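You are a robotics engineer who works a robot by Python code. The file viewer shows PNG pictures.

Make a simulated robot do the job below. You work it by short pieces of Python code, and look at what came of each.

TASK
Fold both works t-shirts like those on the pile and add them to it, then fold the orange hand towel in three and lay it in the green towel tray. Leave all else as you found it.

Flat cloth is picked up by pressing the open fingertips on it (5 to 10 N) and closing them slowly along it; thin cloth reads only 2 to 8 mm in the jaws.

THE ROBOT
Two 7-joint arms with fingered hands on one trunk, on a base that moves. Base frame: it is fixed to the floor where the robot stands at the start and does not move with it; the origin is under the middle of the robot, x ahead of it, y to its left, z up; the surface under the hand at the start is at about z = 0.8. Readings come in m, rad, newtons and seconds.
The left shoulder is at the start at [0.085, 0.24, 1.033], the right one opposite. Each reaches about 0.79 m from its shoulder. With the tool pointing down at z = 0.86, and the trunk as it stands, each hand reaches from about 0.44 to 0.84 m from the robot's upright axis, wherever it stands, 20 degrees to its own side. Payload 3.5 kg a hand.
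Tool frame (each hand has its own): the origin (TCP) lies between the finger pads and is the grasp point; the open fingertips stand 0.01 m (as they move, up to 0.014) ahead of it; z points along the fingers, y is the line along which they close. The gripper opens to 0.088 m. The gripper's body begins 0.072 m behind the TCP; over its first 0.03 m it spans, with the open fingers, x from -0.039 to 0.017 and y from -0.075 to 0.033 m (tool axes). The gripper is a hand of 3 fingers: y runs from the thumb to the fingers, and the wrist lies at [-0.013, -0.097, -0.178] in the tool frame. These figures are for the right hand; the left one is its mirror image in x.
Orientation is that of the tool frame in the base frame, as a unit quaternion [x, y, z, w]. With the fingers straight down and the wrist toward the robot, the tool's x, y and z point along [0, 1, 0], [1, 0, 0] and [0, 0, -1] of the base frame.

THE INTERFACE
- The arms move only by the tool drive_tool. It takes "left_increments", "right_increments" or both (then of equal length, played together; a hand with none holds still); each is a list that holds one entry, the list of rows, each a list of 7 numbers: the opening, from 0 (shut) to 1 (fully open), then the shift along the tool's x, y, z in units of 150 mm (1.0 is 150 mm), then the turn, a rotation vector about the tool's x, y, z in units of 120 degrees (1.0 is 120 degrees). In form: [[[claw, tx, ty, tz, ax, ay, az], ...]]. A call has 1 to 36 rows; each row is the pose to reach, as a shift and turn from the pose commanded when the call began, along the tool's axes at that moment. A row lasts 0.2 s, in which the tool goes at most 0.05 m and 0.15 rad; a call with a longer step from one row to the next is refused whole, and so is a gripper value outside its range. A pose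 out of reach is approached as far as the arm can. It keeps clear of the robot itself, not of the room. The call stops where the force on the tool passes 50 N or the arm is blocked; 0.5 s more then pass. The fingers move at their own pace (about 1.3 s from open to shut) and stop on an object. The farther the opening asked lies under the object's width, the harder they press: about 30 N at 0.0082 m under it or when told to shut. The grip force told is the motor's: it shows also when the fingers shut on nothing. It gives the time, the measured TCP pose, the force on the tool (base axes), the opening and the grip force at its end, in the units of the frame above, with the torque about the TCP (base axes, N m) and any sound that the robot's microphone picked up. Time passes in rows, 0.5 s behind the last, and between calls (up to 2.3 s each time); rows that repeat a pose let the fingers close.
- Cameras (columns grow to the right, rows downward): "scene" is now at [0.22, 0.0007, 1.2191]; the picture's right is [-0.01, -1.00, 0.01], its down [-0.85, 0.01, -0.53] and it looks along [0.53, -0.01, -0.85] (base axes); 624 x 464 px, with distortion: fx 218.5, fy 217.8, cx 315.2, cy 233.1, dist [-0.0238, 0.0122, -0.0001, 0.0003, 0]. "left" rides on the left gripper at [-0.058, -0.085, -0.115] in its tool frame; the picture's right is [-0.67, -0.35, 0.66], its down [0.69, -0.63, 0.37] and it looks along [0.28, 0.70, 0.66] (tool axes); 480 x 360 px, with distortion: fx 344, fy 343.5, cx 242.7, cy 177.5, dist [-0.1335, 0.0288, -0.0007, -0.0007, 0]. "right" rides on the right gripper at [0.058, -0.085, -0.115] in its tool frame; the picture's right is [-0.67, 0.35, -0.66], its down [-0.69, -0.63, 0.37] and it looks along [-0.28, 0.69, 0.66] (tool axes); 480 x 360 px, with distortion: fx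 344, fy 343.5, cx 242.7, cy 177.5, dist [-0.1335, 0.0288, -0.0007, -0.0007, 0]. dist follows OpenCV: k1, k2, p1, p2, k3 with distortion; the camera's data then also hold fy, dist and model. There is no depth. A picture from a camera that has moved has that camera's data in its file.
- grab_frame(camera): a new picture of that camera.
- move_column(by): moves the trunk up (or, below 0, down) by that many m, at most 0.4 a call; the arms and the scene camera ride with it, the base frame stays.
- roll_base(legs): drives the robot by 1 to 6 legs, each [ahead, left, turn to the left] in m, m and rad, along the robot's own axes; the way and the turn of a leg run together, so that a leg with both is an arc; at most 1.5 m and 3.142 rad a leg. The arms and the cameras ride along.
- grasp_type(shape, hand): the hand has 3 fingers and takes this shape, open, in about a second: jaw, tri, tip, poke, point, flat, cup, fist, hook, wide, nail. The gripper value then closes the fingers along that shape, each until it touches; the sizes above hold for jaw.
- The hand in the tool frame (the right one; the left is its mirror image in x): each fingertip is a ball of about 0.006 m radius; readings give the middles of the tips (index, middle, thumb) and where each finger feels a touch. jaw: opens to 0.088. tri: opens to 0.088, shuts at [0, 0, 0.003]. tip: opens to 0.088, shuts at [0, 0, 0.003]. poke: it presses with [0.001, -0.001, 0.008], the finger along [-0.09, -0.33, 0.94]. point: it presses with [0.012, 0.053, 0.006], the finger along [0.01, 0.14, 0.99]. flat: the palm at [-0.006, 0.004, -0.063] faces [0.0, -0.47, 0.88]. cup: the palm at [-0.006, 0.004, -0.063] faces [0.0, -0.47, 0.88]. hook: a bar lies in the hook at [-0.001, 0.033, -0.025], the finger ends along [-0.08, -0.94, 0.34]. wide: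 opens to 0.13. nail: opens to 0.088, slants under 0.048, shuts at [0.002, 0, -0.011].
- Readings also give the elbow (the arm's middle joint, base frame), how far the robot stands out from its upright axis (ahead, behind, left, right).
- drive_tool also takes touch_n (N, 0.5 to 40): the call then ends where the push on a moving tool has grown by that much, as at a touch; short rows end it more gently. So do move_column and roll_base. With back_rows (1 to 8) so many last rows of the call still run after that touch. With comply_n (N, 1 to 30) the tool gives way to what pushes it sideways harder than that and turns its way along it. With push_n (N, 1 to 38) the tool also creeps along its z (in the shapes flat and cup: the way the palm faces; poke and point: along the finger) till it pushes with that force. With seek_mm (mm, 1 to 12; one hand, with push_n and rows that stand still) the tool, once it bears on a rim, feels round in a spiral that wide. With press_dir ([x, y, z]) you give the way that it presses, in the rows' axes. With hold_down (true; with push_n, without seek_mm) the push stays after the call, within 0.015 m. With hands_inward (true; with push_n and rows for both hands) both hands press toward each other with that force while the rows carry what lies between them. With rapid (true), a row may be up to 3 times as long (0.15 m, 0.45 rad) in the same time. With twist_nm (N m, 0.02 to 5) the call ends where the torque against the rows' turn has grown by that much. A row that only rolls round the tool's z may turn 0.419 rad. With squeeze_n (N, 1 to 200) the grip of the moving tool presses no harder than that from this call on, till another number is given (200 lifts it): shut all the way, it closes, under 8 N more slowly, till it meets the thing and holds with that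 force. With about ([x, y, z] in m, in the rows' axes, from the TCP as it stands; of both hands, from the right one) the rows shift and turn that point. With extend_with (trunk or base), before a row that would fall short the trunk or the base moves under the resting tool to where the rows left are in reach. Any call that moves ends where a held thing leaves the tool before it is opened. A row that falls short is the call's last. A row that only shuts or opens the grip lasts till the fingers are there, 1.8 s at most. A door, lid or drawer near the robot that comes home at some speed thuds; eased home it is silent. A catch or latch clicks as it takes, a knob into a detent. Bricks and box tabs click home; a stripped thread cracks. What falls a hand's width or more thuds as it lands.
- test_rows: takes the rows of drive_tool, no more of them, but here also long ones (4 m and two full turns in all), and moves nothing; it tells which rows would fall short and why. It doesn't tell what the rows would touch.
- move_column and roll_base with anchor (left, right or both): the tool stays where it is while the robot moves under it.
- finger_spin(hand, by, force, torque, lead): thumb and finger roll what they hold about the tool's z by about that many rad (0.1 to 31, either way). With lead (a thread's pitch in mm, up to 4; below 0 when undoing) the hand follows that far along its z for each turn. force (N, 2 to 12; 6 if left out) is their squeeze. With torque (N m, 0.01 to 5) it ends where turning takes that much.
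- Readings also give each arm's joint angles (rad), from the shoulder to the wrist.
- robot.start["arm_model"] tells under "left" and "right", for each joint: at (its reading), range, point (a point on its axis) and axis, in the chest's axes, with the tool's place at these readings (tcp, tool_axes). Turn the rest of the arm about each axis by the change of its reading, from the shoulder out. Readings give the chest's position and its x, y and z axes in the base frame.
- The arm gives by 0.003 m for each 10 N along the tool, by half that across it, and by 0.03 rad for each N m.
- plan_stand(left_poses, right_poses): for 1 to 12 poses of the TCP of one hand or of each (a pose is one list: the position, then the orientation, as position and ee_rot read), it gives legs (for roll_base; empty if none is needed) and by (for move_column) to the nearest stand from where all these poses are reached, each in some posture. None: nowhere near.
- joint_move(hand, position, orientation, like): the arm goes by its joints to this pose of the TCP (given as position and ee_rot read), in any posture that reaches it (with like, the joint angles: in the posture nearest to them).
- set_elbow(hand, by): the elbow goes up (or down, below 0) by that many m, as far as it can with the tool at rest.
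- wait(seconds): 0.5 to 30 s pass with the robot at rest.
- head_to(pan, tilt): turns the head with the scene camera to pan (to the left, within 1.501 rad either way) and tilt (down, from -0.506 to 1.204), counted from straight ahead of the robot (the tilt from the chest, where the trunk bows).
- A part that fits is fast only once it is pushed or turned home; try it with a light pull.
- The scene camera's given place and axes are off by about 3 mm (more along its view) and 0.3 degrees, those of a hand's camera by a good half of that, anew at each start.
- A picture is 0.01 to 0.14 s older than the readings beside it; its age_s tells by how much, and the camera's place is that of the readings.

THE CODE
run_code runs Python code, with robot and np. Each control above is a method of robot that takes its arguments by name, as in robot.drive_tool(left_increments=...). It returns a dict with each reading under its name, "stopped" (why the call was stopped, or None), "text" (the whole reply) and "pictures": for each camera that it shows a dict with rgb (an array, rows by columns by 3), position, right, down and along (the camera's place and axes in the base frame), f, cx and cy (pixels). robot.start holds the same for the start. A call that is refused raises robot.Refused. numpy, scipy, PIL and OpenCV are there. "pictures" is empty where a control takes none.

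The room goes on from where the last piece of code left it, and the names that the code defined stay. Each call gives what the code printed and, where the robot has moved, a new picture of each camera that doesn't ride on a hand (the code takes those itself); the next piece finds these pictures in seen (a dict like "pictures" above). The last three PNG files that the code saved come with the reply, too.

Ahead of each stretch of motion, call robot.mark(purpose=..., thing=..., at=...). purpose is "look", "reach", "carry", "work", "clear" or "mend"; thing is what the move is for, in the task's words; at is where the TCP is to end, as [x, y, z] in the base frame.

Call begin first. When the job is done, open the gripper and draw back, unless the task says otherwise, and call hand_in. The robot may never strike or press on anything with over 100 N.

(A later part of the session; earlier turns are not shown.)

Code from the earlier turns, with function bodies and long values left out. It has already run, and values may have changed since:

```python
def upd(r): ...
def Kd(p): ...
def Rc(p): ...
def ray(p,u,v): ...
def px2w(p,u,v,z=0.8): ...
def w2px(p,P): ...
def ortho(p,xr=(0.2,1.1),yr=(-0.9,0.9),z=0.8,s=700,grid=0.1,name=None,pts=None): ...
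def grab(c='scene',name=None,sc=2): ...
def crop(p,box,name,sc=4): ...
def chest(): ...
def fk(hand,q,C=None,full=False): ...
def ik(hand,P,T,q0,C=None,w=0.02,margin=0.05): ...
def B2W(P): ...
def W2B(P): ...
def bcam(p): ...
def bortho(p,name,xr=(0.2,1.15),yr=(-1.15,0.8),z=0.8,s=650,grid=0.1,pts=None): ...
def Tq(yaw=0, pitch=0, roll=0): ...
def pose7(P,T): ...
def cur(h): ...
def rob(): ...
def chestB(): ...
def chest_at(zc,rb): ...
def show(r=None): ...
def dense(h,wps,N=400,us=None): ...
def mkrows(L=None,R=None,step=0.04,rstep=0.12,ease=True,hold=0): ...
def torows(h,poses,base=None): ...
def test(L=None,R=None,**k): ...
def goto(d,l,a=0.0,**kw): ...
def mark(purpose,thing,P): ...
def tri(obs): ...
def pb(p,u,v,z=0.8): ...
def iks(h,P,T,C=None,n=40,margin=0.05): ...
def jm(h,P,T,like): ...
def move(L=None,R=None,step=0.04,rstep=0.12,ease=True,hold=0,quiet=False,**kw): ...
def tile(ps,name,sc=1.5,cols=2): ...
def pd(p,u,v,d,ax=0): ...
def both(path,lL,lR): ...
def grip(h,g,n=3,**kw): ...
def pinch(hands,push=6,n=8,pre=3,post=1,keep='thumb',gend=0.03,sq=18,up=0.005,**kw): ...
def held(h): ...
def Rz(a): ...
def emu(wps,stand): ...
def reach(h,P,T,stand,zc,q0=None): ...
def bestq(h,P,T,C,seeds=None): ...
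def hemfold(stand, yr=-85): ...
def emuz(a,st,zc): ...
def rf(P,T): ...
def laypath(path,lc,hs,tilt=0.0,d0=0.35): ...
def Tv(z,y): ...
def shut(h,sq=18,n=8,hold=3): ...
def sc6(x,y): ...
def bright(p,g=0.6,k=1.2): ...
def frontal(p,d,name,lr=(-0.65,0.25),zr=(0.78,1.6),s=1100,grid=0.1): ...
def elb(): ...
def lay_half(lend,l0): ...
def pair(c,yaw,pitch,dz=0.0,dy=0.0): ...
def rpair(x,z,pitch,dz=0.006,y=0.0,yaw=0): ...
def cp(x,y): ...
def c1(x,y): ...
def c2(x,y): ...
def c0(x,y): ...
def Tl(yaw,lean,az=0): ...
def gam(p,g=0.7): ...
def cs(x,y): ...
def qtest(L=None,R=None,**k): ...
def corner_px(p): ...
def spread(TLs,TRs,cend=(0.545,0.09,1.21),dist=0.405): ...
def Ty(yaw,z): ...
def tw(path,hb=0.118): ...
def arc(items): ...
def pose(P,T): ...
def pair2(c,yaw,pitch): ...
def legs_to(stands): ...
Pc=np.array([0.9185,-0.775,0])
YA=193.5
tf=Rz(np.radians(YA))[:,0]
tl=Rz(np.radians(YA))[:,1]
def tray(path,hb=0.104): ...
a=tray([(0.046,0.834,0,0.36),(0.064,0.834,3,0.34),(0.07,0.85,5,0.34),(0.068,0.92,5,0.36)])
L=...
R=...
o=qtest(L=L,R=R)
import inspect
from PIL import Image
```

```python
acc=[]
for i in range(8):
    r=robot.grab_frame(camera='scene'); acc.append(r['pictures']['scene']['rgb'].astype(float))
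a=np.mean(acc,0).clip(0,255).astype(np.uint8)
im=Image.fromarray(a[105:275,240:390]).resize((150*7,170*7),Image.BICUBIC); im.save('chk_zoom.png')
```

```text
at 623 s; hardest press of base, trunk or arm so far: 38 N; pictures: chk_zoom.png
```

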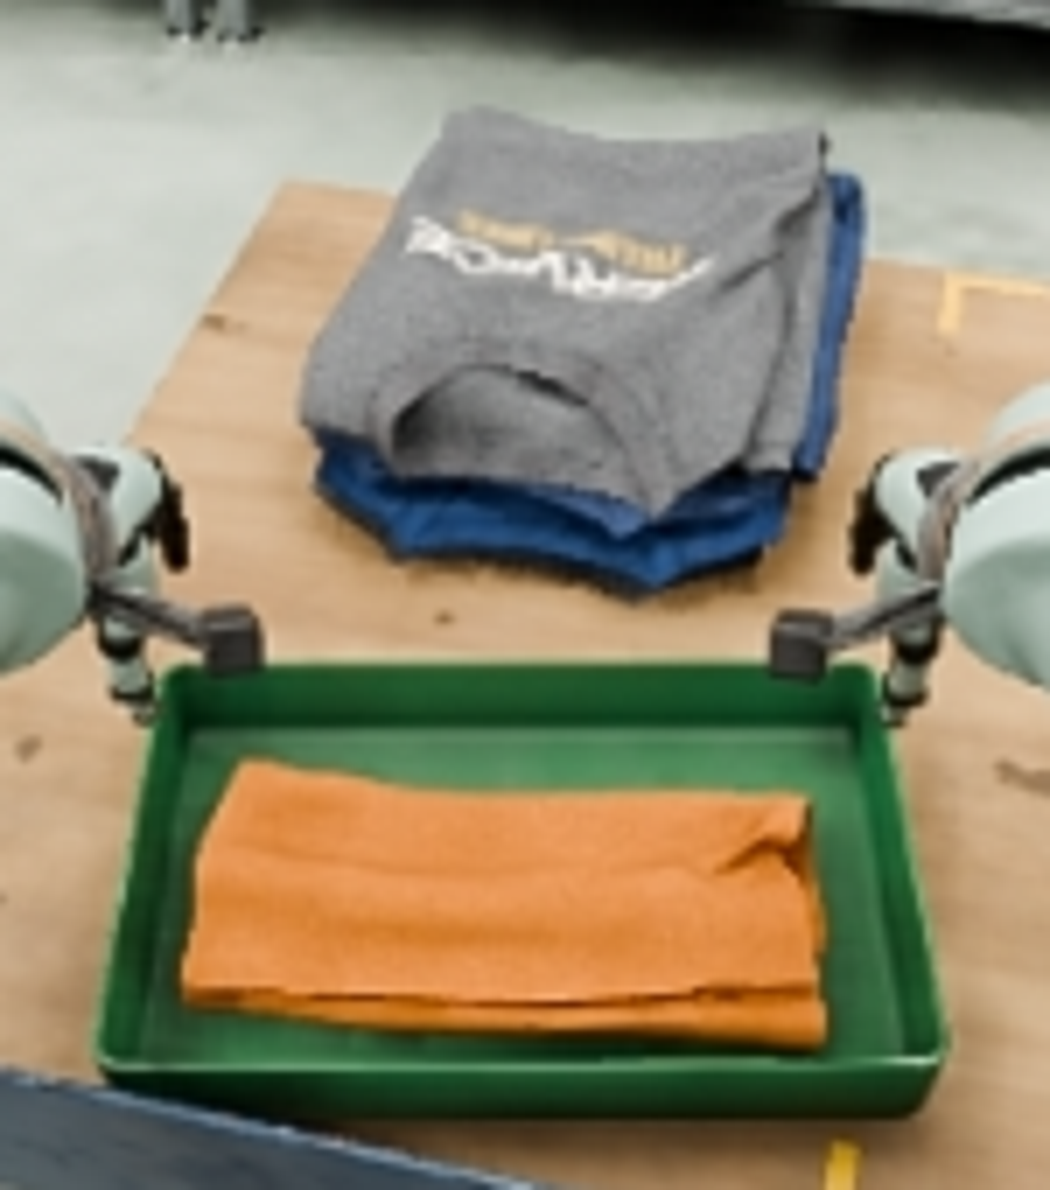

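```python
mark('clear','orange hand towel',L[-1][0])
r=move(L=L[2:],R=R[2:],step=0.03)
try:
    show(r)
except Exception as e:
    print(e)
```

```text
t=625.3 stopped=None rob=[ 1.4353 -0.6456 -2.9053] chestz=1.232 out=[0.541, 0.254, 0.472, 0.464]
 left: P=[ 1.0211 -0.9972  1.0391] z=[-0.25 -0.06 -0.97] y=[-0.94 -0.23  0.26] w=0.0791 ff=0.2 F=[0.0, 0.4, -0.6] q=[0.417, 0.614, -0.143, 2.232, 0.948, -1.892, 1.164]
 right: P=[ 0.9121 -0.5288  1.0393] z=[-0.26 -0.06 -0.96] y=[-0.94 -0.22  0.26] w=0.0792 ff=0.0 F=[0.5, -0.4, -0.8] q=[0.421, 0.59, -0.157, 2.248, 0.932, -1.92, 1.178]
  >> left joints allow a turn about the tool's z of: [5.236, -1.571]
  >> right joints allow a turn about the tool's z of: [1.396, -5.236]
  >> hardest press of base, trunk or arm so far: 38 N
  >> stops so far: 1
t=625.3 stopped=None rob=[ 1.4353 -0.6456 -2.9053] chestz=1.232 out=[0.541, 0.254, 0.472, 0.464]
 left: P=[ 1.0211 -0.9972  1.0391] z=[-0.25 -0.06 -0.97] y=[-0.94 -0.23  0.26] w=0.0791 ff=0.2 F=[0.0, 0.4, -0.6] q=[0.417, 0.614, -0.143, 2.232, 0.948, -1.892, 1.164]
 right: P=[ 0.9121 -0.5288  1.0393] z=[-0.26 -0.06 -0.96] y=[-0.94 -0.22  0.26] w=0.0792 ff=0.0 F=[0.5, -0.4, -0.8] q=[0.421, 0.59, -0.157, 2.248, 0.932, -1.92, 1.178]
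  >> left joints allow a turn about the tool's z of: [5.236, -1.571]
  >> right joints allow a turn about the tool's z of: [1.396, -5.236]
  >> hardest press of base, trunk or arm so far: 38 N
  >> stops so far: 1
at 625 s; hardest press of base, trunk or arm so far: 38 N; pictures: scene
```

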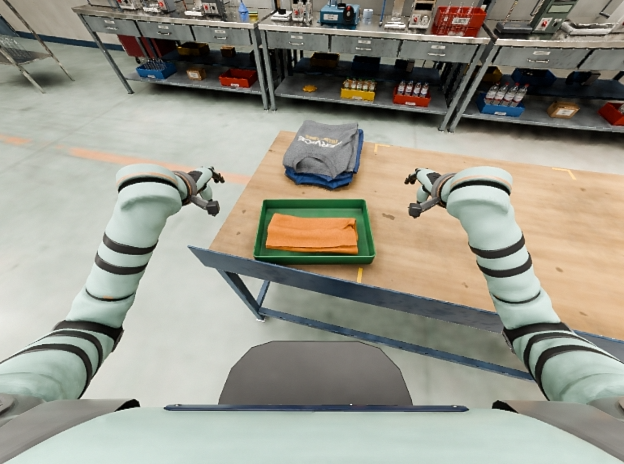

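Request:
hand_in()

```text
Handed in.
```

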